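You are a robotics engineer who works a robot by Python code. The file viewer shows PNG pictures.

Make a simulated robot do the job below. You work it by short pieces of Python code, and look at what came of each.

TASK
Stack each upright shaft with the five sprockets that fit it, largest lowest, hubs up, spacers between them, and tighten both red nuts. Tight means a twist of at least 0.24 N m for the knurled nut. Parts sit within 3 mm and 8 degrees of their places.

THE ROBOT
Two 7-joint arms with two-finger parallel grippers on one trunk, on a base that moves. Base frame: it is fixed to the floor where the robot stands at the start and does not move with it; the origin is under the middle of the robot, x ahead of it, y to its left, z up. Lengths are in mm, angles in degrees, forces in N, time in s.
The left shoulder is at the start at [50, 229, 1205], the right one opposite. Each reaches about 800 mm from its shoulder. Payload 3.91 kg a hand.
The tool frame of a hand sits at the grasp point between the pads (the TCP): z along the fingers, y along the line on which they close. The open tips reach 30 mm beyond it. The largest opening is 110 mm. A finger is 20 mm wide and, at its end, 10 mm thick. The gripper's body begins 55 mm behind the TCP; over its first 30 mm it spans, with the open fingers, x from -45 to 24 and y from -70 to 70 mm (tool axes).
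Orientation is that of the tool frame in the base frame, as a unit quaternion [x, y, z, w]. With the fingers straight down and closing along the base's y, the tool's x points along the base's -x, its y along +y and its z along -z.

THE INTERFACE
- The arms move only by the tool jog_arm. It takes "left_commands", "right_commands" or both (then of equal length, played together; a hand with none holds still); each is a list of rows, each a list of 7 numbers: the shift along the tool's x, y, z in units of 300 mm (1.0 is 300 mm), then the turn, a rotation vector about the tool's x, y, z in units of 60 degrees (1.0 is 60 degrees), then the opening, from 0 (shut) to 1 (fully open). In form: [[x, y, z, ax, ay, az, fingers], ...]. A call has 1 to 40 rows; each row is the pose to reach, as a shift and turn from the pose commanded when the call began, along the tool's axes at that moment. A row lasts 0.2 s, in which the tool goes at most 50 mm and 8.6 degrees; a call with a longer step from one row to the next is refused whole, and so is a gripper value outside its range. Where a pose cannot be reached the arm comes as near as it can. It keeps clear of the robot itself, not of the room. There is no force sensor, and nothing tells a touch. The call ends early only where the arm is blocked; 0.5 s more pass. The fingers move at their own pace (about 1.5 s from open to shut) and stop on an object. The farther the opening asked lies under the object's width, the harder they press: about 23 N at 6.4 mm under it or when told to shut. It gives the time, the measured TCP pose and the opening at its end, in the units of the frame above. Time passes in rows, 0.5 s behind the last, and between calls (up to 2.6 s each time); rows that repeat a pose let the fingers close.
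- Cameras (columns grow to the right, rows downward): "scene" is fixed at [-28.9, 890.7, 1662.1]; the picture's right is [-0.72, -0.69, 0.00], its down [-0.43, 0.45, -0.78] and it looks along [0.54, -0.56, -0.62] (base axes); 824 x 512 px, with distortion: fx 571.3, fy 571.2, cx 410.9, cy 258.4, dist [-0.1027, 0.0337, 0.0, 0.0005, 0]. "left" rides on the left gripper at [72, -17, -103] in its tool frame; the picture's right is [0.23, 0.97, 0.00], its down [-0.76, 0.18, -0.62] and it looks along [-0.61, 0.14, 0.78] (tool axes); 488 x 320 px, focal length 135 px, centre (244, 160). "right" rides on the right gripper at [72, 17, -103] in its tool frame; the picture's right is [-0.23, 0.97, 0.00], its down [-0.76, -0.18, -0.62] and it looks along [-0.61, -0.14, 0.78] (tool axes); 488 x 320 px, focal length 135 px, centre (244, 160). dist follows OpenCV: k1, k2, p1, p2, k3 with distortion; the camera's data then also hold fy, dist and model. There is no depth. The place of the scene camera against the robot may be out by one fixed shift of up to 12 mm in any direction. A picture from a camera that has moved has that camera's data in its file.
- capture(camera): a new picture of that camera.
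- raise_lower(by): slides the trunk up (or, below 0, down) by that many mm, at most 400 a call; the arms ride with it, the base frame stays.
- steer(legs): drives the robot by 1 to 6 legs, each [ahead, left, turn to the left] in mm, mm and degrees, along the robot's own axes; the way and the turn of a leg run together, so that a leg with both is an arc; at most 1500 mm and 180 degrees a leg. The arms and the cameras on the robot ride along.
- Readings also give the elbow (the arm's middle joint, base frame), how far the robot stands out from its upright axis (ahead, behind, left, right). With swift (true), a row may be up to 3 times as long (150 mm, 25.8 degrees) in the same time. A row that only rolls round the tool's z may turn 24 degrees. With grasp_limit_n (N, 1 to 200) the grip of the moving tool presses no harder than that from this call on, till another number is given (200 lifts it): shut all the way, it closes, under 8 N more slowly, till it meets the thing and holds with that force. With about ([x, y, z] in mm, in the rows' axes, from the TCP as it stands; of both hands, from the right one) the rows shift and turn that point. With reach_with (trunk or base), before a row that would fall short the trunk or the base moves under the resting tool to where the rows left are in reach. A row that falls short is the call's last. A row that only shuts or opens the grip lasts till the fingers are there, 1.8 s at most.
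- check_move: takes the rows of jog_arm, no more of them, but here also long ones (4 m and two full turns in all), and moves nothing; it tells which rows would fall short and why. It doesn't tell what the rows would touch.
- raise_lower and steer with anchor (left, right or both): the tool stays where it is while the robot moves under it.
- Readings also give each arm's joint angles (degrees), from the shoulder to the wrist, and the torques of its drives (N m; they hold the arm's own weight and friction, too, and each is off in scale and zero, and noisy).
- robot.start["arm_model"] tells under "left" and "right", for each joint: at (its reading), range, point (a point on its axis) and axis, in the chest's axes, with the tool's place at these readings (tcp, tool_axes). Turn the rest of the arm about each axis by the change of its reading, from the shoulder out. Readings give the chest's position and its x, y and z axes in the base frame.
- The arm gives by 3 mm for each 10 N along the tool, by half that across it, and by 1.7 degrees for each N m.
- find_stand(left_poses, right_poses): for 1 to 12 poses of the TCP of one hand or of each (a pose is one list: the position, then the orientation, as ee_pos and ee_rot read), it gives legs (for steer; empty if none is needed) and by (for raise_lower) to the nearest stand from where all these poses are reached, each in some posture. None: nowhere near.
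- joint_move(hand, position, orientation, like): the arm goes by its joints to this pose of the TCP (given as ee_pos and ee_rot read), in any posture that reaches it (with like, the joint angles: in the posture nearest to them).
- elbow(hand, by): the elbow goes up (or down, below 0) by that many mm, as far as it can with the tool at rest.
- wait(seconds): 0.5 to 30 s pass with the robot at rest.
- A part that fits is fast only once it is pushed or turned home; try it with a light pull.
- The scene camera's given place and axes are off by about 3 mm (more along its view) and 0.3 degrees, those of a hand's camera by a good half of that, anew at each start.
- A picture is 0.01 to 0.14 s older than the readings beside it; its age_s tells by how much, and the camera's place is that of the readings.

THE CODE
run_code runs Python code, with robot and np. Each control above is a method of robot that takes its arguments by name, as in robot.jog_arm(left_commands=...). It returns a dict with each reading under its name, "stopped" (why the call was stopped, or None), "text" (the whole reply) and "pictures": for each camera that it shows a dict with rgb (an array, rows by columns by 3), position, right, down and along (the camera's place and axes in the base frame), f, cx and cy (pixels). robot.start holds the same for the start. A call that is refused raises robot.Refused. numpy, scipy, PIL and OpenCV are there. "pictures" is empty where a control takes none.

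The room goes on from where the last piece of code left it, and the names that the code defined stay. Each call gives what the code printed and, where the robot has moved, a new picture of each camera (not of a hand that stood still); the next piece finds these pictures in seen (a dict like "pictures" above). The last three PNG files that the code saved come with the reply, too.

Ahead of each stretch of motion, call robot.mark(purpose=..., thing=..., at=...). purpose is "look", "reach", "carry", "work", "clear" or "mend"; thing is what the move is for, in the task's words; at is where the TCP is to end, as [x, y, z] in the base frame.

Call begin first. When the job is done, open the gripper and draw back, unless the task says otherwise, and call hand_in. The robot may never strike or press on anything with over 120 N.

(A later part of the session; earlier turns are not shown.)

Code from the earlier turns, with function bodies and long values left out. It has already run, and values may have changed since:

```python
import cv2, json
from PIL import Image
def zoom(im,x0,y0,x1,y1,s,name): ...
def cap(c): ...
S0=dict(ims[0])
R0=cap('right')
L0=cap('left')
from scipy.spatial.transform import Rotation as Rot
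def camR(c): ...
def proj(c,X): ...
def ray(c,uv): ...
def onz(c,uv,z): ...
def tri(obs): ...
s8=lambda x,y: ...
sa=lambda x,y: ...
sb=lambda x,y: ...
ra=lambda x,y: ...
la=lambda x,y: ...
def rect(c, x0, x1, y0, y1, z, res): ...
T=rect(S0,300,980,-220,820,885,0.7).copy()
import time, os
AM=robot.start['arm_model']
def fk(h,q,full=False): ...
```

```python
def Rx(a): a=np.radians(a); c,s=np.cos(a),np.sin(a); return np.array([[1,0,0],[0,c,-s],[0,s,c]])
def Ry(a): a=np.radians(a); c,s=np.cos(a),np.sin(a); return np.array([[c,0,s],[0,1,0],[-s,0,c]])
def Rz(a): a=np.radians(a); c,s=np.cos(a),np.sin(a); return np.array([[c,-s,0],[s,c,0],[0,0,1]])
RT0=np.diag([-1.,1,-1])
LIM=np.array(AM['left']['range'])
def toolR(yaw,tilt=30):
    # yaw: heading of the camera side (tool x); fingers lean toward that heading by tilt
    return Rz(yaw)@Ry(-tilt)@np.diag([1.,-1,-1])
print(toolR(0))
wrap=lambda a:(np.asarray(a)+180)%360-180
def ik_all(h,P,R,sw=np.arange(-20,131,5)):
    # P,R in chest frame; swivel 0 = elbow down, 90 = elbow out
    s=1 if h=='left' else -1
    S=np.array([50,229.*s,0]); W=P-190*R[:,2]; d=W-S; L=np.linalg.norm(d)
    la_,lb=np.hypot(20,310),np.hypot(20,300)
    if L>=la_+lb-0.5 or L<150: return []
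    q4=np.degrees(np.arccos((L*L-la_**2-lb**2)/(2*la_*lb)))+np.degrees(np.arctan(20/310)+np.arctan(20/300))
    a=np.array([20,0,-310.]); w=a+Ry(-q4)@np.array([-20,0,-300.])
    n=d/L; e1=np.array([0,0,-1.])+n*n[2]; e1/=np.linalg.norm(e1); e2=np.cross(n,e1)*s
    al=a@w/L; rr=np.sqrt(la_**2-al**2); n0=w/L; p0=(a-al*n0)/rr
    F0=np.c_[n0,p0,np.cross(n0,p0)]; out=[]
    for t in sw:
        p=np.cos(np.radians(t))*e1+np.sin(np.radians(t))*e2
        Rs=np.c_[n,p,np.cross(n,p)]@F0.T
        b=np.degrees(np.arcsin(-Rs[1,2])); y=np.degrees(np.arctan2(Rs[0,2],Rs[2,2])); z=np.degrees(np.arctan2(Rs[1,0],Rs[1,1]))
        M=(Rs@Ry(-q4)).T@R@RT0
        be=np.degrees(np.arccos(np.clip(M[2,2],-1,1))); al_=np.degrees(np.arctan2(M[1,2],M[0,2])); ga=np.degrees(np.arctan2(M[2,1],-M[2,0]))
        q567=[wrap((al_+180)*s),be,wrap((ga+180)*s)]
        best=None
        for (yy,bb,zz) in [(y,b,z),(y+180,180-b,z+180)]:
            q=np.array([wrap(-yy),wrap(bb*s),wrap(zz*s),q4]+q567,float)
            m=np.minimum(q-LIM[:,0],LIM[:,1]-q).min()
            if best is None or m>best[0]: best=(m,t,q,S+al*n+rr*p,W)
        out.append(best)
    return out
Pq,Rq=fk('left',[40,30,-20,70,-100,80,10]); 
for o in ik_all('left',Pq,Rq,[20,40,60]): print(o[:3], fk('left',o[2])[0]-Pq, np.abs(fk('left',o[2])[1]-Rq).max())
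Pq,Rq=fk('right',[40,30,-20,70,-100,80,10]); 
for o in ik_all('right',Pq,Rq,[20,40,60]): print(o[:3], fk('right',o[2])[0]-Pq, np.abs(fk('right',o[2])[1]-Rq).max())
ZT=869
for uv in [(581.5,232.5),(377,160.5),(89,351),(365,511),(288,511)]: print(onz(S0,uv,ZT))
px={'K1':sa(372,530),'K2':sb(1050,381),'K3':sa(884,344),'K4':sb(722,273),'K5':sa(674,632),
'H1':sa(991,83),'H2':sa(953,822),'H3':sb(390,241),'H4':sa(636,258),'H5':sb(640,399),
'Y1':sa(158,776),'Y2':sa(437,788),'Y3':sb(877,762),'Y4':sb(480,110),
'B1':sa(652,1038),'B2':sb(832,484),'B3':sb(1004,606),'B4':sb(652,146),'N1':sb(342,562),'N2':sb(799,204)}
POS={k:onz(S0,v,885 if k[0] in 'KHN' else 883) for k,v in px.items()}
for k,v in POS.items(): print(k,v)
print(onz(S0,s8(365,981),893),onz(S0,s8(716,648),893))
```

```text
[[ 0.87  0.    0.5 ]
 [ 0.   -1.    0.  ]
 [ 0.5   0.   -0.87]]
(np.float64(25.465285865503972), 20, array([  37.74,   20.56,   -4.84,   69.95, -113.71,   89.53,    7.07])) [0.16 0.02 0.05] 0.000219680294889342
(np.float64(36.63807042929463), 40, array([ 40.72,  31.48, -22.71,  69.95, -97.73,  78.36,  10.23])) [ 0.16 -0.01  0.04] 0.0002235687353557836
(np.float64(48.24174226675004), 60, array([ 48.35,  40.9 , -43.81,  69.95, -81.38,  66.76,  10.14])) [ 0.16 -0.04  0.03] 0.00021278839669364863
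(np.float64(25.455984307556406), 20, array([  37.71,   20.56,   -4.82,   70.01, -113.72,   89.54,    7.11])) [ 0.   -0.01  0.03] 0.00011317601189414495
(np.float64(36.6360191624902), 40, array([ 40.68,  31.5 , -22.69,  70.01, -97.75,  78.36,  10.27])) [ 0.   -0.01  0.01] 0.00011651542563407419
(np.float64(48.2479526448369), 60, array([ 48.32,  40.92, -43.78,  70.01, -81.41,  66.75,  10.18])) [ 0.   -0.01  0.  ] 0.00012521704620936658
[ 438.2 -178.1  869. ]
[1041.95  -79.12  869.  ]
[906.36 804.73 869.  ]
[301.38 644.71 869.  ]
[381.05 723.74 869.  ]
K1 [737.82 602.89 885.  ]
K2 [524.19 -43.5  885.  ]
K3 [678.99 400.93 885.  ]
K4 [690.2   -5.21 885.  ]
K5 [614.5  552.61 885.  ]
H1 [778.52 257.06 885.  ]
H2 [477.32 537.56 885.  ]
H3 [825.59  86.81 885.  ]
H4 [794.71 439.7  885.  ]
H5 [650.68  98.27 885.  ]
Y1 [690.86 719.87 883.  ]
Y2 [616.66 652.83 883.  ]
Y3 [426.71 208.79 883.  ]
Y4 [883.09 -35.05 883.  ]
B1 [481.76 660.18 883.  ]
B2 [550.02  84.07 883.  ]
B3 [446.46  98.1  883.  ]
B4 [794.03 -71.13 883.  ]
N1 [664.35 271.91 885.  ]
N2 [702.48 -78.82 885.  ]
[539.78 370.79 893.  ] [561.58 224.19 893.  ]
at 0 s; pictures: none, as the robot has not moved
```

```python
im=S0['rgb'].copy(); im=cv2.resize(im,None,fx=2,fy=2,interpolation=cv2.INTER_CUBIC)
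for z,r,col in [(0,300,(255,0,0)),(700,130,(0,255,0)),(870,130,(255,255,0)),(1100,150,(0,255,255))]:
    t=np.linspace(0,2*np.pi,100); uv=proj(S0,np.c_[r*np.cos(t),r*np.sin(t),np.full(100,z)])*2
    cv2.polylines(im,[uv.astype(np.int32)],True,col,1)
Image.fromarray(im[:,800:]).save('a.png')
def feas(h,P,R,stand,cz,minm=8):
    Rb=Rz(stand[2]); Pc=Rb.T@(P-np.array([stand[0],stand[1],cz])); o=ik_all(h,Pc,Rb.T@R,np.arange(20,111,10))
    return max([x[0] for x in o],default=-99)
HUB=np.array([0,0,21.])
def table(stand,cz):
    yaws=np.arange(-150,151,15)
    print(stand,cz,'yaws',yaws)
    for k,v in list(POS.items())+[('SK lo',np.array([541,369,945.])),('SK hi',np.array([541,369,1085.])),('SH lo',np.array([566,220,945.])),('SH hi',np.array([566,220,1085.]))]:
        line=k.ljust(6)
        for h in ['left','right']:
            s=''
            for y in yaws:
                R=toolR(y); m=min(feas(h,v+np.array([0,0,dz])-R@HUB,R,stand,cz) for dz in ([0,100] if k[0]!='S' else [0]))
                s+='#' if m>15 else '+' if m>3 else '.'
            line+='  '+s[:10]+'|'+s[10]+'|'+s[11:]
        print(line)
table((130,270,9.5),1205)
table((130,270,9.5),1270)
```

```text
(130, 270, 9.5) 1205 yaws [-150 -135 -120 -105  -90  -75  -60  -45  -30  -15    0   15   30   45   60   75   90  105  120  135  150]
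K1      ......####|#|#####.....  ..........|.|..........
K2      ..........|.|..........  +..++++...|.|+++#######
K3      ..########|#|#####+....  .......++#|#|########..
K4      ..........|.|..........  .++#######|#|#########+
K5      +#########|#|######+++.  ..........|.|.++++++...
H1      .......+++|+|..........  ......####|#|######....
H2      #######+++|.|.+++#+..++  ..........|.|.++#####++
H3      ..........|.|..........  ......####|#|#####.....
H4      .......###|#|##+.......  ..........|.|.++.......
H5      ......++..|.|..........  +..+######|#|##########
Y1      ......####|#|#######...  ..........|.|..........
Y2      .+########|#|#######+++  ..........|.|..........
Y3      ##########|+|++.......+  ####++..+.|.|......+++#
Y4      ..........|.|..........  .......###|#|##........
B1      ##########|+|++++###+..  ..........|.|..........
B2      ...++++++.|.|..........  #+...+#+++|.|.+++######
B3      +++###+++.|.|..........  ###++.....|.|......++##
B4      ..........|.|..........  ....######|#|####+.....
N1      ..+#######|#|#++.......  ...+++####|#|##########
N2      ..........|.|..........  +++#######|#|########..
SK lo   ##########|#|####++..+#  #++..+++##|#|##########
SK hi   ##########|#|###+++....  +.....+++#|#|##########
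SH lo   +#########|#|#++.......  ##+..++###|#|++########
SH hi   +#########|#|#++.......  +++..+++##|#|+++#######
(130, 270, 9.5) 1270 yaws [-150 -135 -120 -105  -90  -75  -60  -45  -30  -15    0   15   30   45   60   75   90  105  120  135  150]
K1      ......+###|#|#####.....  ..........|.|..........
K2      ..........|.|..........  +..++++++.|+|++########
K3      ...#######|#|####+.....  ........+#|#|#######+..
K4      ..........|.|..........  .++#######|#|#########+
K5      ##########|#|#######++.  ..........|.|..++++....
H1      ..........|.|..........  .......###|#|######....
H2      ########++|+|+++#++..++  ..........|.|.++#####+.
H3      ..........|.|..........  ......####|#|####......
H4      ........##|#|#+........  ..........|.|..........
H5      ..........|.|..........  ...+######|#|##########
Y1      .......###|#|######....  ..........|.|..........
Y2      ...#######|#|#########+  ..........|.|..........
Y3      ##########|+|++.......+  ####++..+.|.|......++##
Y4      ..........|.|..........  .........#|#|+.........
B1      ##########|#|+++###++..  ..........|.|..........
B2      ...++++++.|.|..........  #+...+#+++|+|+++#######
B3      .++####++.|.|..........  ###++.....|.|.....++###
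B4      ..........|.|..........  .....#####|#|####......
N1      ...#######|#|#++.......  ...+######|#|##########
N2      ..........|.|..........  .#########|#|#######...
SK lo   ##########|#|#####+..++  +++..++###|#|##########
SK hi   ##########|#|####++..++  +++..+++##|#|##########
SH lo   +#########|#|#++.......  ##+..++###|#|##########
SH hi   ##########|#|#++.......  +++..++###|+|+++#######
at 0 s; pictures: a.png
```

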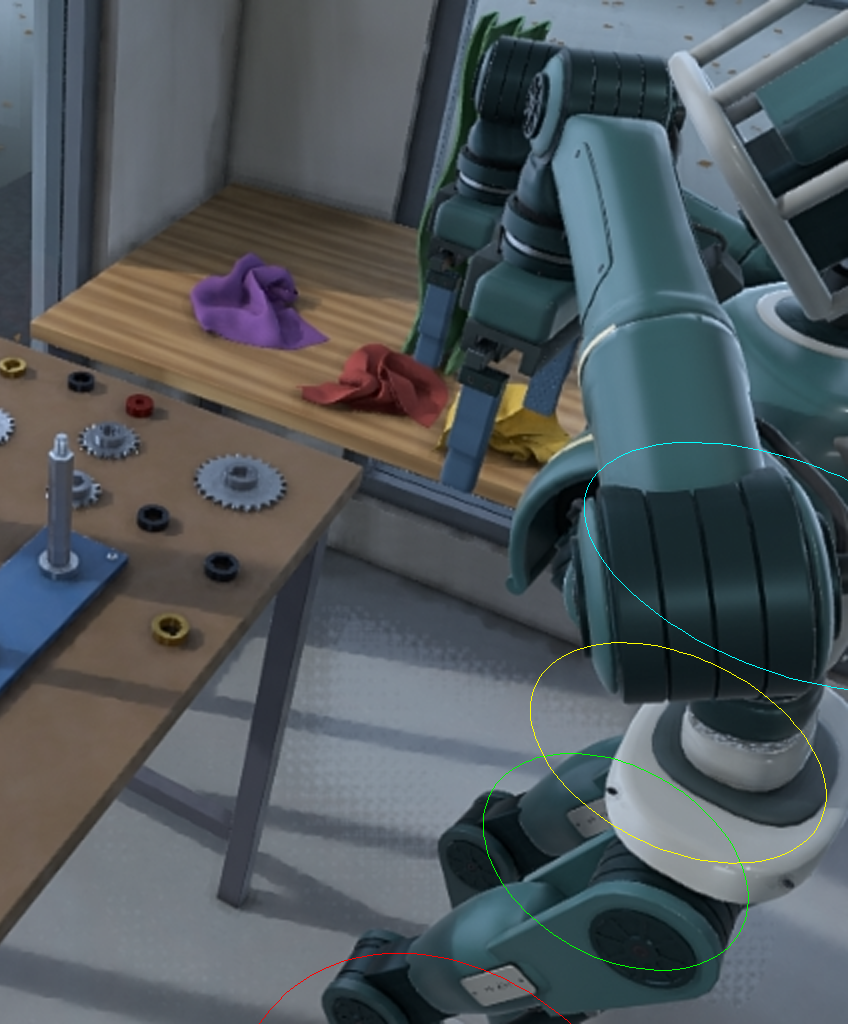

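```python
ims=[cap('scene') for i in range(12)]
S0=dict(ims[0]); S0['rgb']=np.mean([i['rgb'] for i in ims],0).round().astype(np.uint8)
def tile(lst,n):
    h,w=lst[0].shape[:2]; rows=(len(lst)+n-1)//n
    T=np.zeros((rows*h,n*w,3),np.uint8)
    for i,t in enumerate(lst): T[i//n*h:(i//n+1)*h,i%n*w:(i%n+1)*w]=t
    return T
def stretch(t):
    t=t.astype(float); lo,hi=np.percentile(t,[0.5,99.5]); return (255*np.clip((t-lo)/(hi-lo),0,1)**0.8).astype(np.uint8)
L=[]
for k,v in POS.items():
    t=stretch(rect(S0,v[0]-28,v[0]+28,v[1]-28,v[1]+28,v[2],0.2))[:280,:280].copy()
    cv2.putText(t,k,(5,20),0,0.7,(0,255,0),2); L.append(t)
Image.fromarray(tile(L,5)).save('a.png')
a=cv2.resize(S0['rgb'][250:335,368:400],None,fx=14,fy=14,interpolation=cv2.INTER_LANCZOS4)
b=cv2.resize(S0['rgb'][210:295,414:446],None,fx=14,fy=14,interpolation=cv2.INTER_LANCZOS4)
Image.fromarray(np.hstack([a,b])).save('b.png')
```

```text
at 0 s; pictures: a.png, b.png
```

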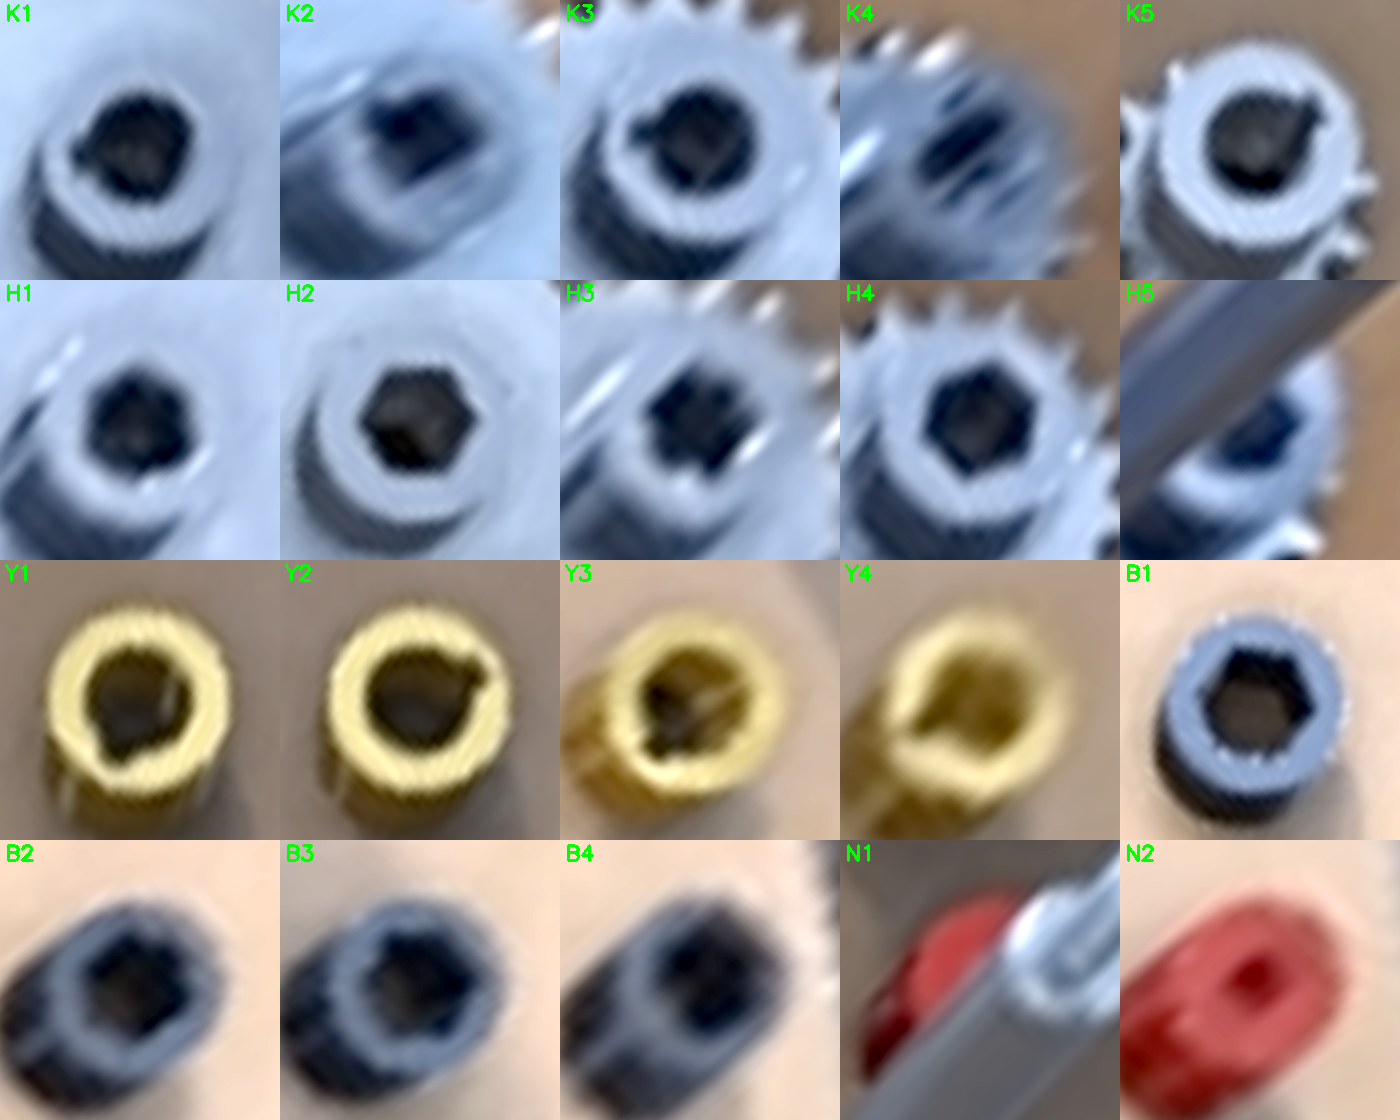

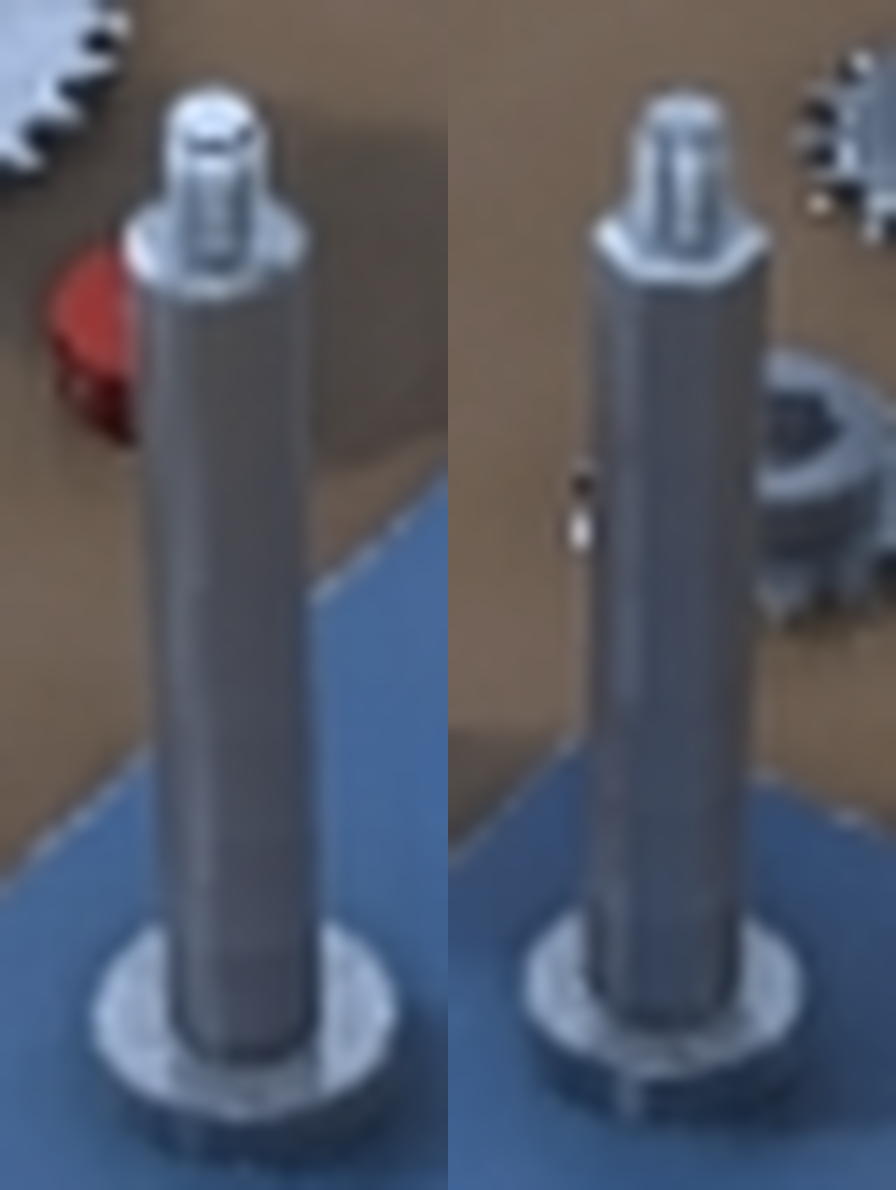

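```python
LOG=[]
def show(r):
    for k in ['stopped','clock','left_ee_pos','left_ee_rot','left_gripper_width','left_joint angles','left_elbow','right_ee_pos','right_ee_rot','right_gripper_width','right_joint angles','right_elbow','robot x, y, heading','chest position']:
        if k in r: print(k,r[k])
leg=(Rz(-4.75)@np.array([135,255,0.]))
robot.mark(purpose='reach',thing='largest hex sprocket',at=[417,312,1220])
r=robot.steer(legs=[[float(leg[0]),float(leg[1]),9.5]])
print(r['text']); LAST=r
```

```text
clock: 2.8
left_ee_pos: [256.9, 515.3, 1283.1]
left_ee_rot: [-0.084, 0.997, 0.0, 0.0]
left_gripper_width: 110.2
left_joint angles: [20.7, 124.2, 40.5, 130.9, -21.6, 103.8, -122.6]
left_joint torques: [0.76, 5.68, 1.9, -5.28, -0.04, -0.01, 0.0]
left_elbow: [59.9, 724.9, 1384.3]
right_ee_pos: [422.1, 309.3, 1219.3]
right_ee_rot: [-0.082, 0.997, 0.001, -0.001]
right_gripper_width: 110.0
right_joint angles: [102.9, 8.3, -62.2, 107.2, -67.3, 113.4, -73.2]
right_joint torques: [10.6, 0.93, 5.25, -0.85, 0.02, 0.02, 0.0]
right_elbow: [526.1, 59.8, 1283.5]
trunk travel left (down, up): [-425.0, 78.0]
robot x, y, heading: [135.8, 252.6, 9.4]
stands out: [413.0, 295.0, 548.0, 320.0]
chest position: [138.8, 252.2, 1204.9]
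chest axes: [[0.9865, 0.1639, 0.0001], [-0.1639, 0.9865, 0.0005], [0.0, -0.0005, 1.0]]
at 3 s; pictures: scene, right, left
```

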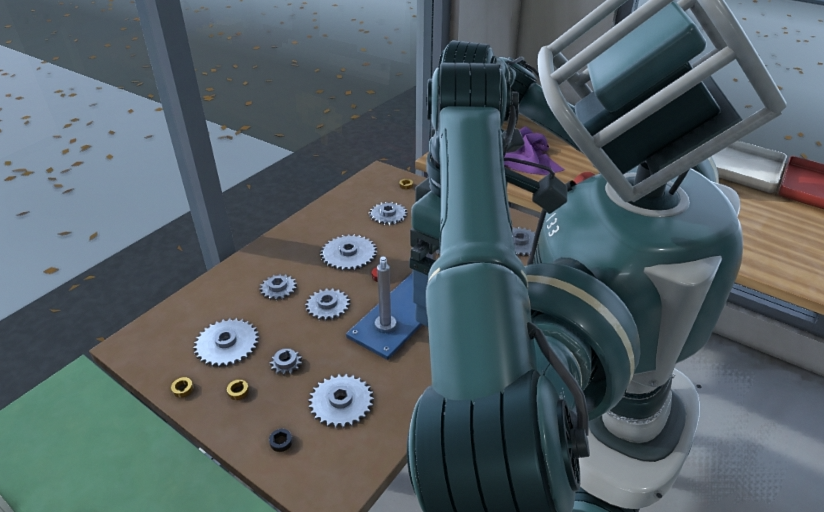

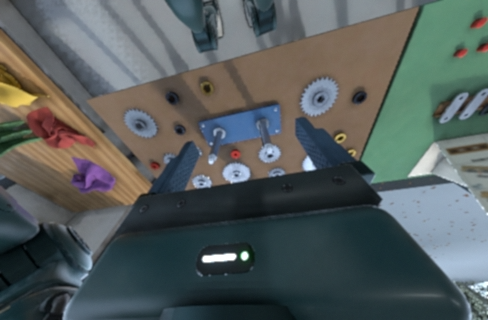

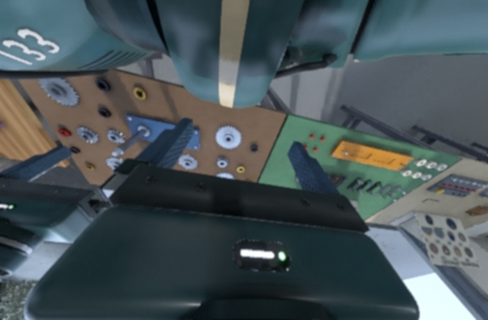

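```python
def capn(c,n=6):
    ims=[cap(c) for i in range(n)]
    d=dict(ims[-1]); d['rgb']=np.mean([i['rgb'] for i in ims],0).astype(np.float32); d['name']=c
    return d
def u8(a): return np.clip(a,0,255).round().astype(np.uint8)
S1=capn('scene'); R1=capn('right'); L1=capn('left')
print({k:v for k,v in R1.items() if k!='rgb'}); print({k:v for k,v in seen['right'].items() if k!='rgb'})
print(proj(S1,L1['position']),proj(S1,R1['position']),L1['position'])
zoom(u8(255*(S1['rgb']/255)**0.6),400,30,620,340,4,'a.png')
zoom(u8(R1['rgb']),110,60,380,200,5,'b.png')
print(robot.capture(camera='right')['text'])
```

```text
{'position': array([ 347.4,  314.5, 1323.2]), 'right': array([0.06, 1.  , 0.  ]), 'down': array([ 0.78, -0.05,  0.62]), 'along': array([ 0.62, -0.04, -0.78]), 'f': 134.7, 'cx': 244.0, 'cy': 160.0, 'age_s': 0.024, 'name': 'right'}
{'position': array([ 347.4,  314.5, 1323.2]), 'right': array([0.06, 1.  , 0.  ]), 'down': array([ 0.78, -0.05,  0.62]), 'along': array([ 0.62, -0.04, -0.78]), 'f': 134.7, 'cx': 244.0, 'cy': 160.0, 'age_s': 0.024}
[[546.03 192.9 ]] [[510.27 138.43]] [ 189.   488.  1386.6]
taken
at 3 s; pictures: a.png, b.png
```

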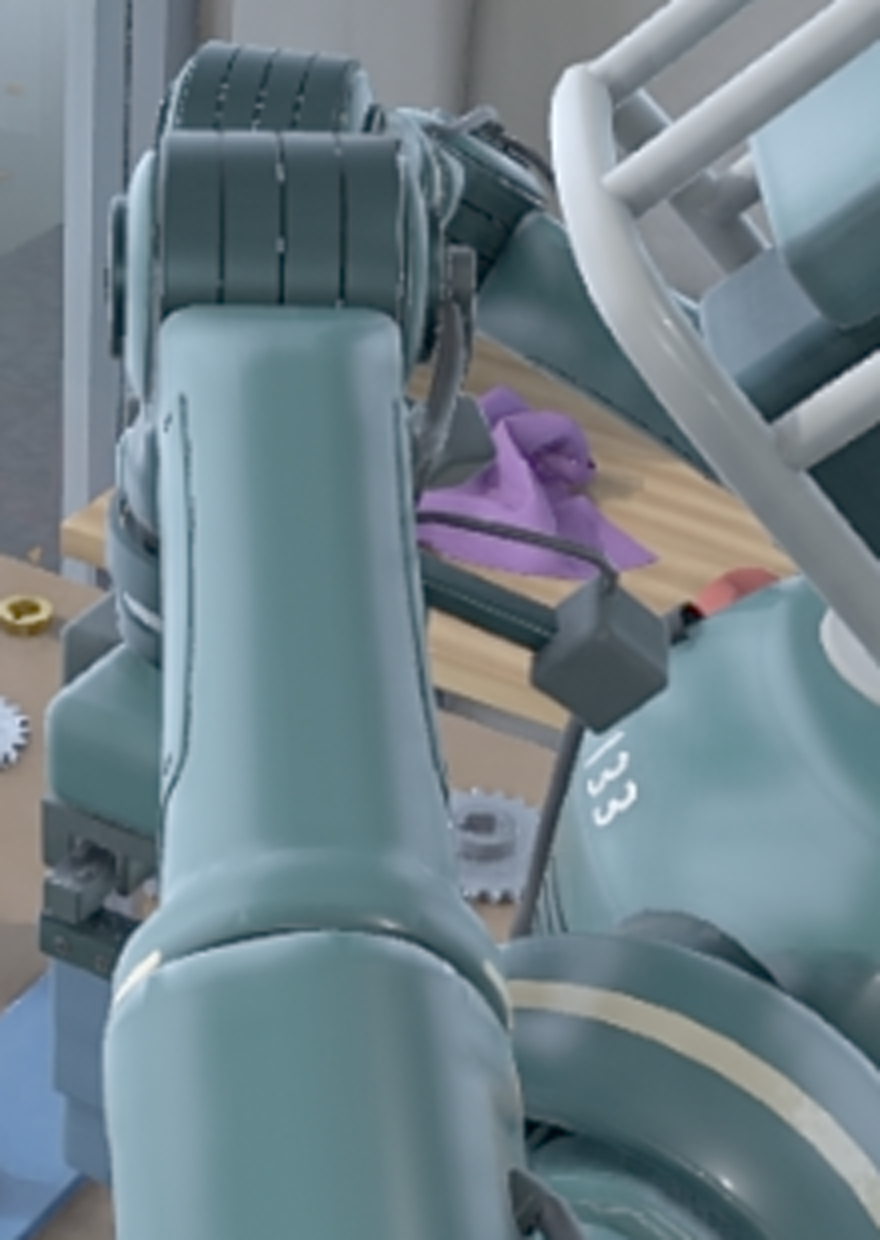

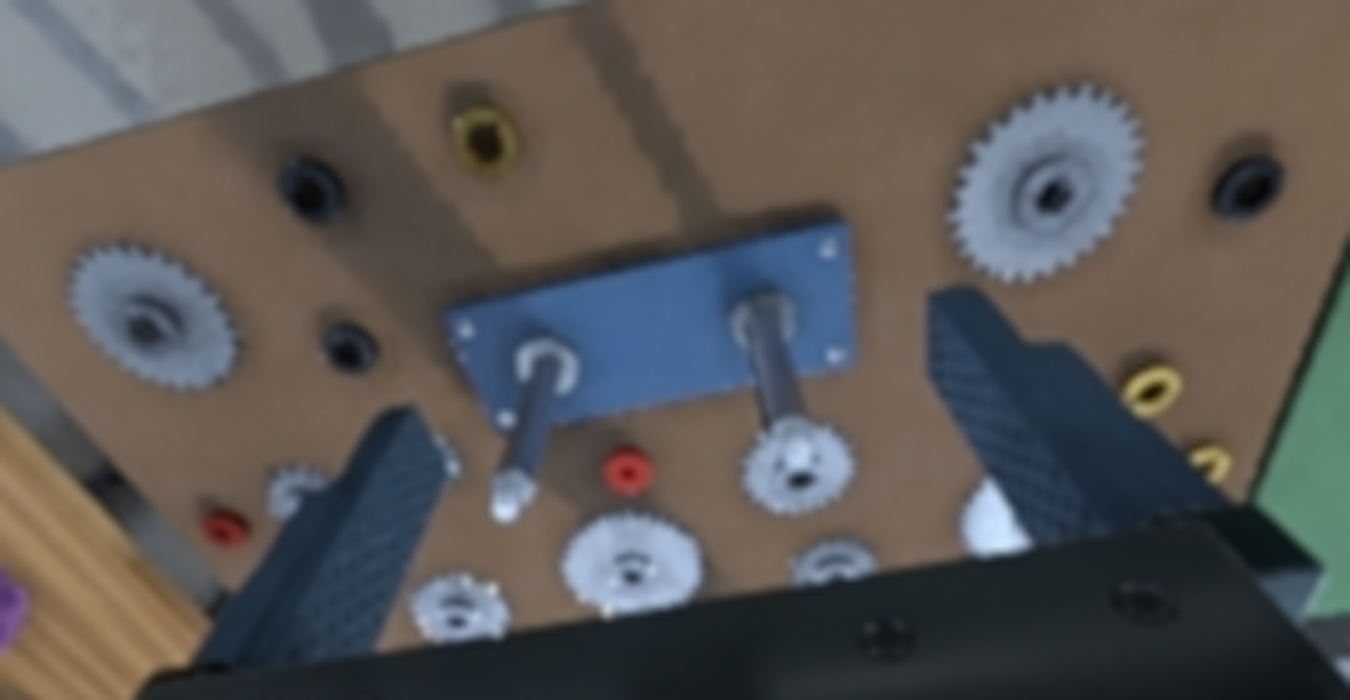

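```python
def pose(r,h): return np.array(r[h+'_ee_pos'],float),Rot.from_quat(r[h+'_ee_rot']).as_matrix()
# commanded state: hub point, yaw, tilt, opening
ST={}; CMD={}
for h,y in [('left',9.45-180),('right',189.45)]:
    P,R=pose(LAST,h); R=toolR(y,0); CMD[h]=(P,R); ST[h]=np.r_[P+R@HUB,y,0,110.]
def tcp_of(s): R=toolR(s[3],s[4]); return s[:3]-R@HUB,R
def W(p,yaw,tilt=30,op=None,v=42,w=8.0,hold=0): return dict(p=np.array(p,float),yaw=yaw,tilt=tilt,op=op,v=v,w=w,hold=hold)
def plan(h,wps,win=2.0):
    s=ST[h].copy(); T=[0.]; X=[s]
    for wp in wps:
        n=np.r_[wp['p'],wp['yaw'],wp['tilt'],s[5] if wp['op'] is None else wp['op']]
        d=max(np.linalg.norm(n[:3]-s[:3]),np.linalg.norm(tcp_of(n)[0]-tcp_of(s)[0])); a=np.hypot(n[3]-s[3],n[4]-s[4])
        T.append(T[-1]+max(d/wp['v'],a/wp['w'],0.3)); X.append(n); s=n
        if wp['hold']: T.append(T[-1]+wp['hold']); X.append(n)
    T=np.array(T); X=np.array(X); N=int(np.ceil(T[-1]+win-1e-6)); ts=np.arange(1,N+1)*(T[-1]+win)/N
    off=np.linspace(-win,0,21)
    return np.array([[np.interp(t+off,T,X[:,j]).mean() for j in range(6)] for t in ts])
def rows_of(h,states):
    P0,R0_=CMD[h]; rows=[]; prev=np.zeros(3)
    for s in states:
        P,R=tcp_of(s); rv=Rot.from_matrix(R0_.T@R).as_rotvec(); n=np.linalg.norm(rv)
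        if n>1e-6:
            alt=rv/n*(n-2*np.pi)
            if np.linalg.norm(alt-prev)<np.linalg.norm(rv-prev): rv=alt
        prev=rv
        rows.append([float(x) for x in np.r_[R0_.T@(P-P0)/300,np.degrees(rv)/60,np.clip(s[5]/110,0,1)]])
    return rows
def check(h,wps,win=2.0):
    st=plan(h,wps,win); r=robot.check_move(**{h+'_commands':rows_of(h,st)[:40]}); print(len(st),'rows:',r['text']); return st
def brief(r,h):
    P,R=pose(r,h); Pc,Rc=CMD[h]
    print(h,'stop',r['stopped'],'t',r['clock'],'hub',P+R@HUB,'err',P-Pc,'rot',np.degrees(Rot.from_matrix(R@Rc.T).as_rotvec()),'w',r[h+'_gripper_width'])
    print('   q',r[h+'_joint angles'],'elbow',r[h+'_elbow'],'chest',r['chest position'],'tq',r[h+'_joint torques'])
def run(h,st,**kw):
    global LAST
    for i in range(0,len(st),40):
        part=st[i:i+40]
        r=robot.jog_arm(**{h+'_commands':rows_of(h,part)},**kw); LAST=r
        ST[h]=part[-1].copy(); CMD[h]=tcp_of(ST[h]); LOG.append((h,ST[h].copy(),{k:v for k,v in r.items() if k!='pictures'}))
        brief(r,h)
        if r['stopped']: print(r['text']); raise RuntimeError('stopped')
    return r
def go(h,wps,win=2.0,purpose=None,thing=None,**kw):
    st=plan(h,wps,win)
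    if purpose: robot.mark(purpose=purpose,thing=thing,at=[float(x) for x in tcp_of(st[-1])[0].round(1)])
    return run(h,st,**kw)
print(ST)
st=check('right',[W([595,305,1100],95,22,60),W([778,257,990],25)])
st=check('right',[W([595,305,1100],95,22,60)])
```

```text
{'left': array([ 256.9 ,  515.3 , 1262.1 , -170.55,    0.  ,  110.  ]), 'right': array([ 422.1 ,  309.3 , 1198.3 ,  189.45,    0.  ,  110.  ])}
23 rows: every row is in reach
15 rows: every row is in reach
at 3 s; pictures: scene
```

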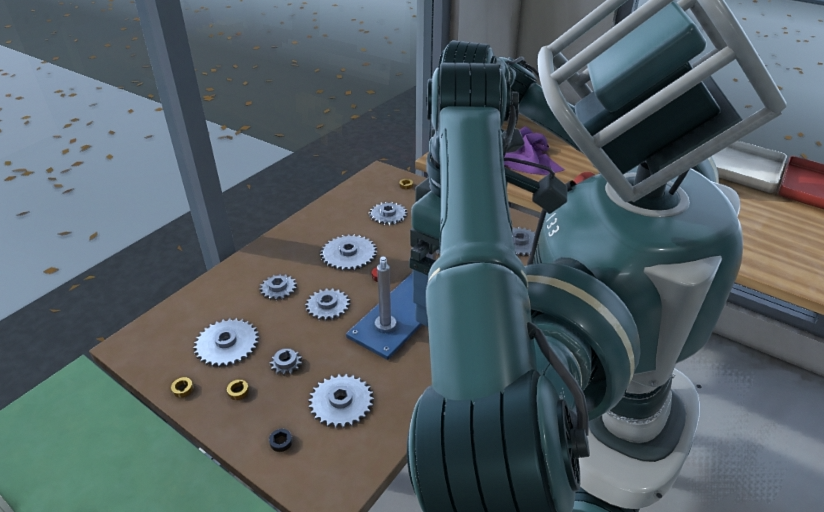

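```python
r=go('right',[W([592,298,1088],100,22,60)],purpose='reach',thing='largest hex sprocket')
R2=capn('right'); print(R2['position'],proj(R2,[[541,369,1050],[541,369,893]]))
zoom(u8(R2['rgb']),140,30,380,210,6,'a.png')
```

```text
right stop None t 6.5 hub [ 590.23  298.06 1087.33] err [-1.87  0.05 -0.67] rot [ 0.03 -0.14 -0.36] w 59.9
   q [99.2, 31.9, -87.4, 98.5, -72.5, 76.0, -23.7] elbow [515.0, -67.1, 1252.0] chest [139.1, 253.1, 1204.3] tq [12.98, 0.1, 6.51, 0.1, 0.17, -0.28, 0.03]
[ 604.5  322.4 1231.5] [[203.45  81.01]
 [228.44  98.78]]
at 7 s; pictures: scene, right, a.png
```

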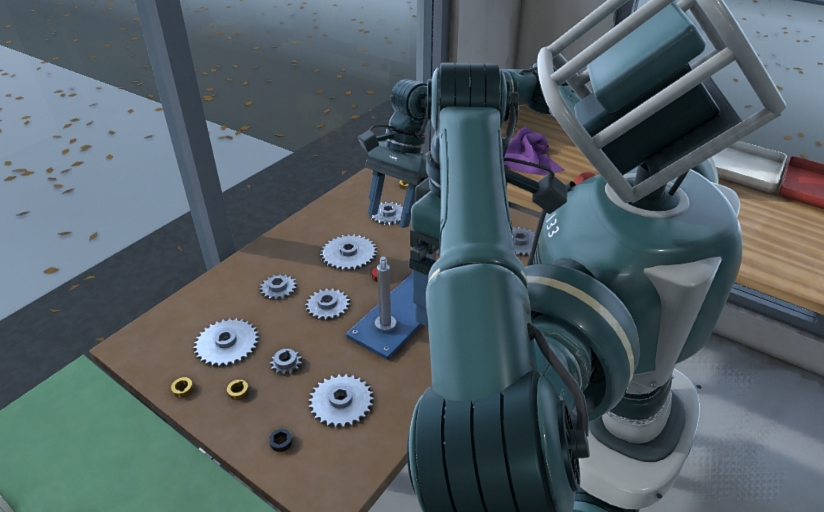

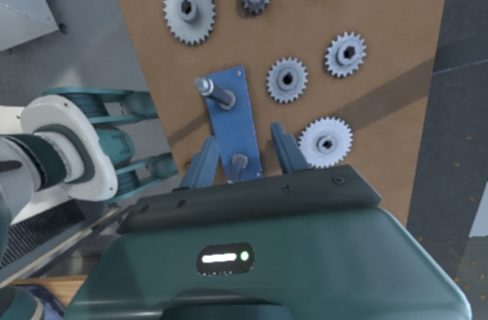

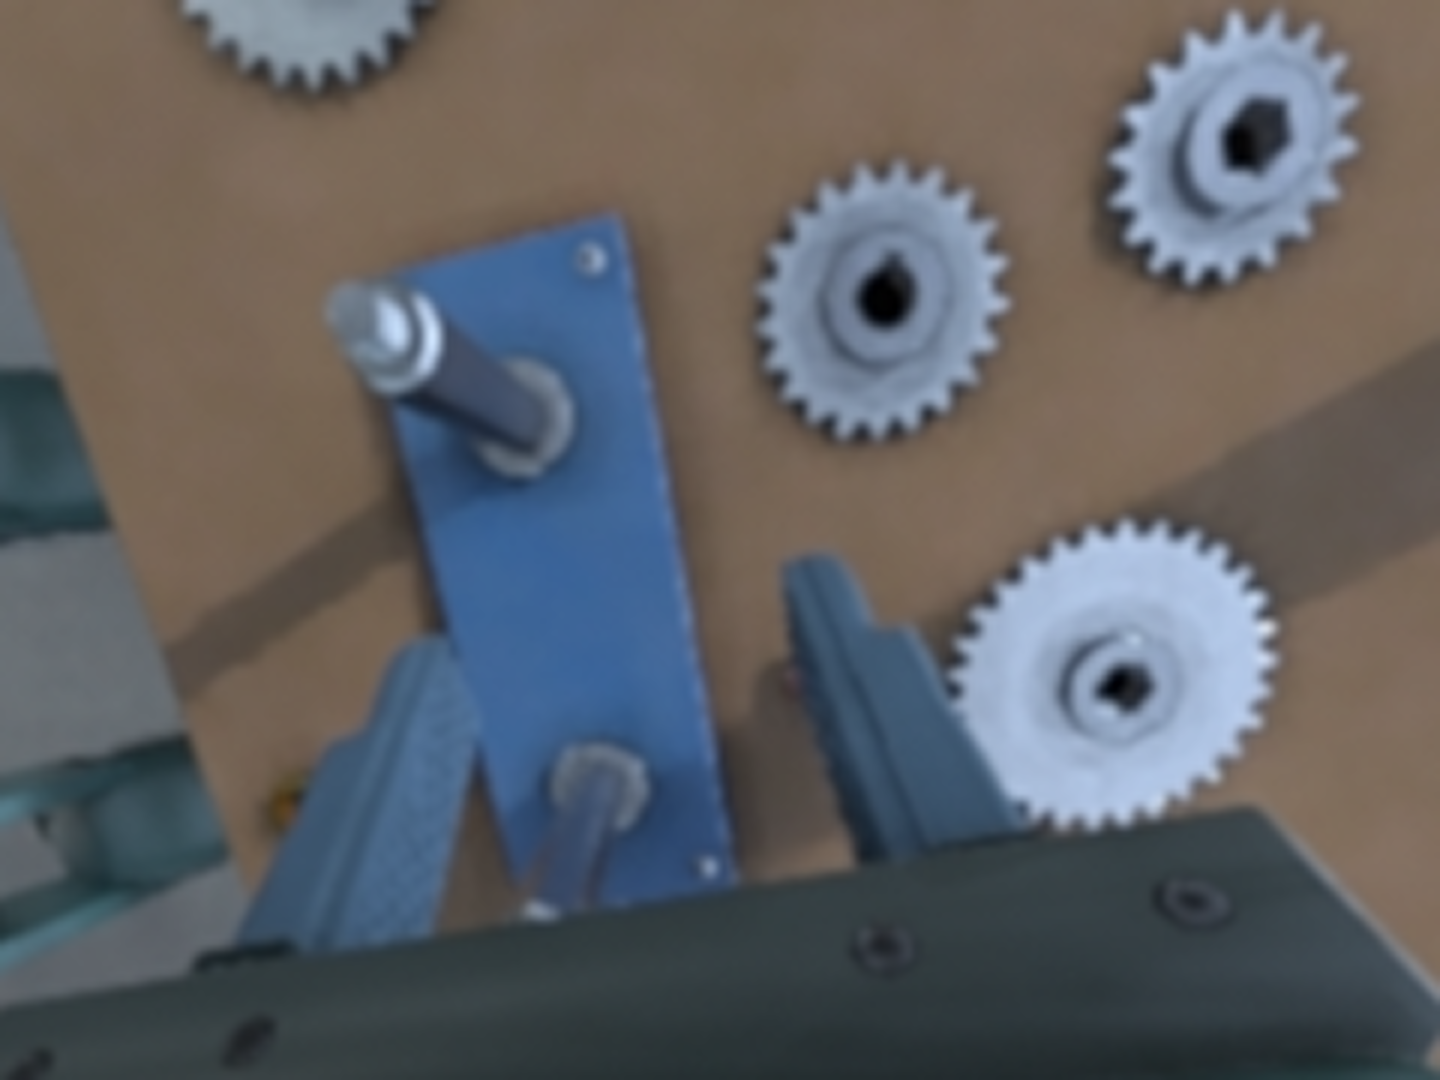

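```python
R2=capn('right',30)
from scipy import ndimage as ndi
def sharp(im,sig=1.0,k=0.01):
    im=im.astype(float); H,Wd=im.shape[:2]
    fy=np.fft.fftfreq(H)[:,None]; fx=np.fft.fftfreq(Wd)[None,:]
    G=np.exp(-2*np.pi**2*sig**2*(fx**2+fy**2)); F=G/(G*G+k)*(1+k)
    return np.dstack([np.fft.ifft2(np.fft.fft2(im[:,:,i])*F).real for i in range(3)])
def crop(im,x0,y0,x1,y1,s,g=1.0):
    c=cv2.resize(im[y0:y1,x0:x1].astype(np.float32),None,fx=s,fy=s,interpolation=cv2.INTER_LANCZOS4)
    return u8(255*(np.clip(c,0,255)/255)**g)
a=crop(R2['rgb'],188,68,244,116,13,0.7); b=crop(sharp(R2['rgb'],1.0,0.005),188,68,244,116,13,0.7)
Image.fromarray(np.hstack([a,b])).save('a.png')
a=crop(R1['rgb'],248,112,284,166,13,0.7); b=crop(sharp(R1['rgb'],1.0,0.01),248,112,284,166,13,0.7)
c=crop(sharp(R0['rgb'],1.0,0.02),345,126,405,180,13,0.7)
Image.fromarray(np.hstack([a,b,c])).save('b.png')
```

```text
at 7 s; pictures: a.png, b.png
```

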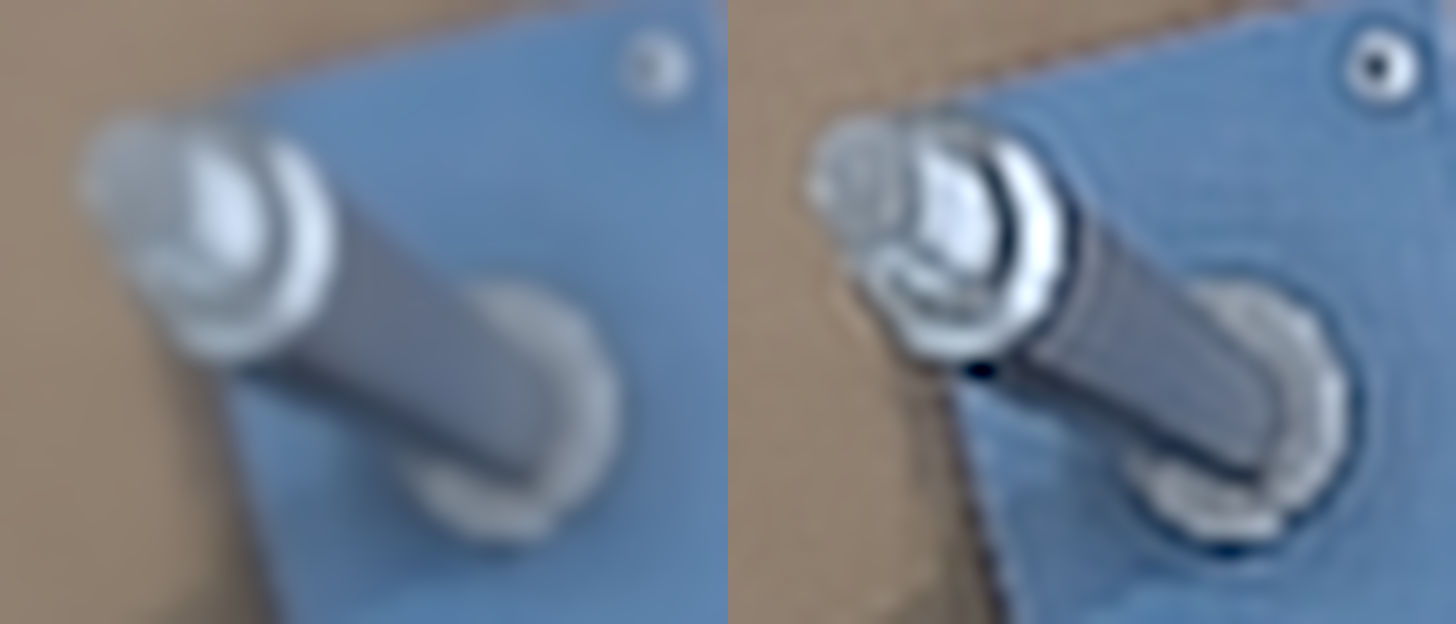

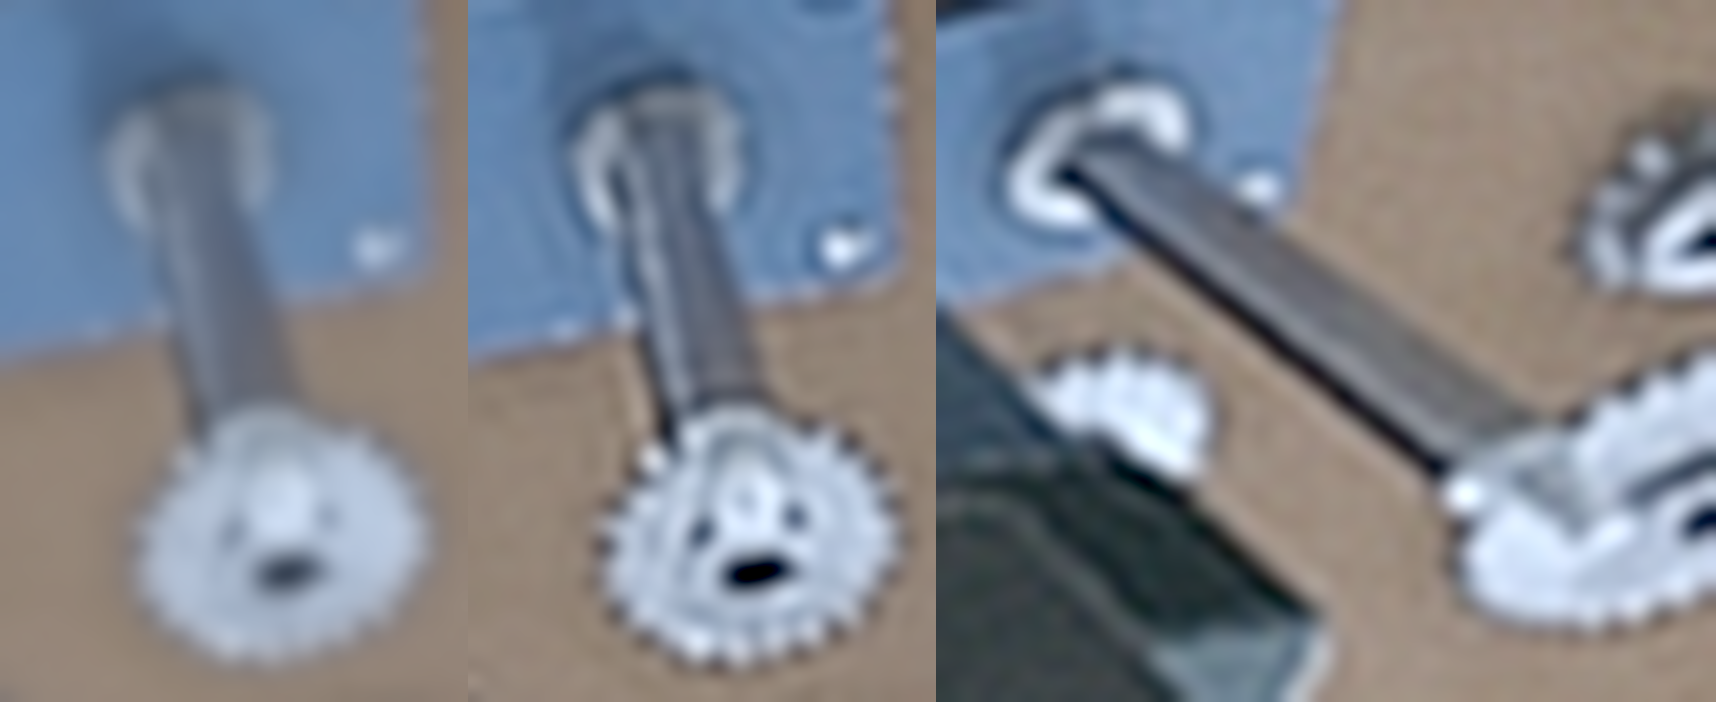

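```python
def rays(c,x0,y0,x1,y1,ss):
    u=x0+(np.arange((x1-x0)*ss)+0.5)/ss; v=y0+(np.arange((y1-y0)*ss)+0.5)/ss
    U,V=np.meshgrid(u,v); x=(U-c['cx'])/c['f']; y=(V-c['cy'])/c.get('fy',c['f'])
    if 'dist' in c:
        p=cv2.undistortPoints(np.dstack([x,y]).reshape(-1,1,2),np.eye(3),np.array(c['dist'],float)).reshape(*x.shape,2); x,y=p[...,0],p[...,1]
    d=np.dstack([x,y,np.ones_like(x)])@camR(c).T
    return (d[...,0]/d[...,2]).astype(np.float32),(d[...,1]/d[...,2]).astype(np.float32)
def rectf(c,cx,cy,z,half,res):
    return rect(c,cx-half,cx+half,cy-half,cy+half,z,res)
# count teeth and radii from polar unrolls
def polar(c,ctr,z,rs,n=720):
    a=np.arange(n)*2*np.pi/n; A,Rr=np.meshgrid(a,rs)
    uv=proj(c,np.c_[ctr[0]+(Rr*np.cos(A)).ravel(),ctr[1]+(Rr*np.sin(A)).ravel(),np.full(A.size,z)])-0.5
    return cv2.remap(c['rgb'].astype(np.float32),uv[:,0].reshape(A.shape).astype(np.float32),uv[:,1].reshape(A.shape).astype(np.float32),cv2.INTER_CUBIC)
S0['name']='scene'; R0['name']='right'; L0['name']='left'
RAD={'K1':61,'K2':54,'K3':45,'K4':38,'K5':29,'H1':65,'H2':55,'H3':49,'H4':39,'H5':31}
TEETH={}
for k,R_ in RAD.items():
    best=[]
    for dx in np.arange(-4,4.1,1):
      for dy in np.arange(-4,4.1,1):
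        g=polar(S0,POS[k][:2]+[dx,dy],873,np.arange(R_-8,R_+3,1.0),360)[...,2]
        F=np.abs(np.fft.rfft(g,axis=1))[:,10:40]; i,j=np.unravel_index(F.argmax(),F.shape)
        best.append((F.max().round(),j+10,R_-8+i,dx,dy))
    b=max(best); TEETH[k]=int(b[1]); print(k,b)
Image.fromarray(tile([u8(rectf(dict(R2,rgb=sharp(R2['rgb'],1.0,0.005).astype(np.float32)),*POS[k][:2],884,70,0.3))[:466,:466] for k in ['K3','H4','H1']],3)).save('a.png')
```

```text
K1 (np.float32(15016.0), np.int64(29), np.int64(58), np.float64(-2.0), np.float64(0.0))
K2 (np.float32(5084.0), np.int64(25), np.int64(50), np.float64(-1.0), np.float64(-2.0))
K3 (np.float32(12834.0), np.int64(21), np.int64(42), np.float64(0.0), np.float64(-1.0))
K4 (np.float32(3663.0), np.int64(17), np.int64(34), np.float64(-2.0), np.float64(2.0))
K5 (np.float32(7893.0), np.int64(13), np.int64(26), np.float64(-1.0), np.float64(0.0))
H1 (np.float32(10954.0), np.int64(30), np.int64(60), np.float64(-1.0), np.float64(0.0))
H2 (np.float32(16012.0), np.int64(26), np.int64(51), np.float64(0.0), np.float64(1.0))
H3 (np.float32(8114.0), np.int64(22), np.int64(44), np.float64(0.0), np.float64(0.0))
H4 (np.float32(9272.0), np.int64(18), np.int64(36), np.float64(0.0), np.float64(0.0))
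H5 (np.float32(2968.0), np.int64(15), np.int64(31), np.float64(3.0), np.float64(4.0))
at 7 s; pictures: a.png
```

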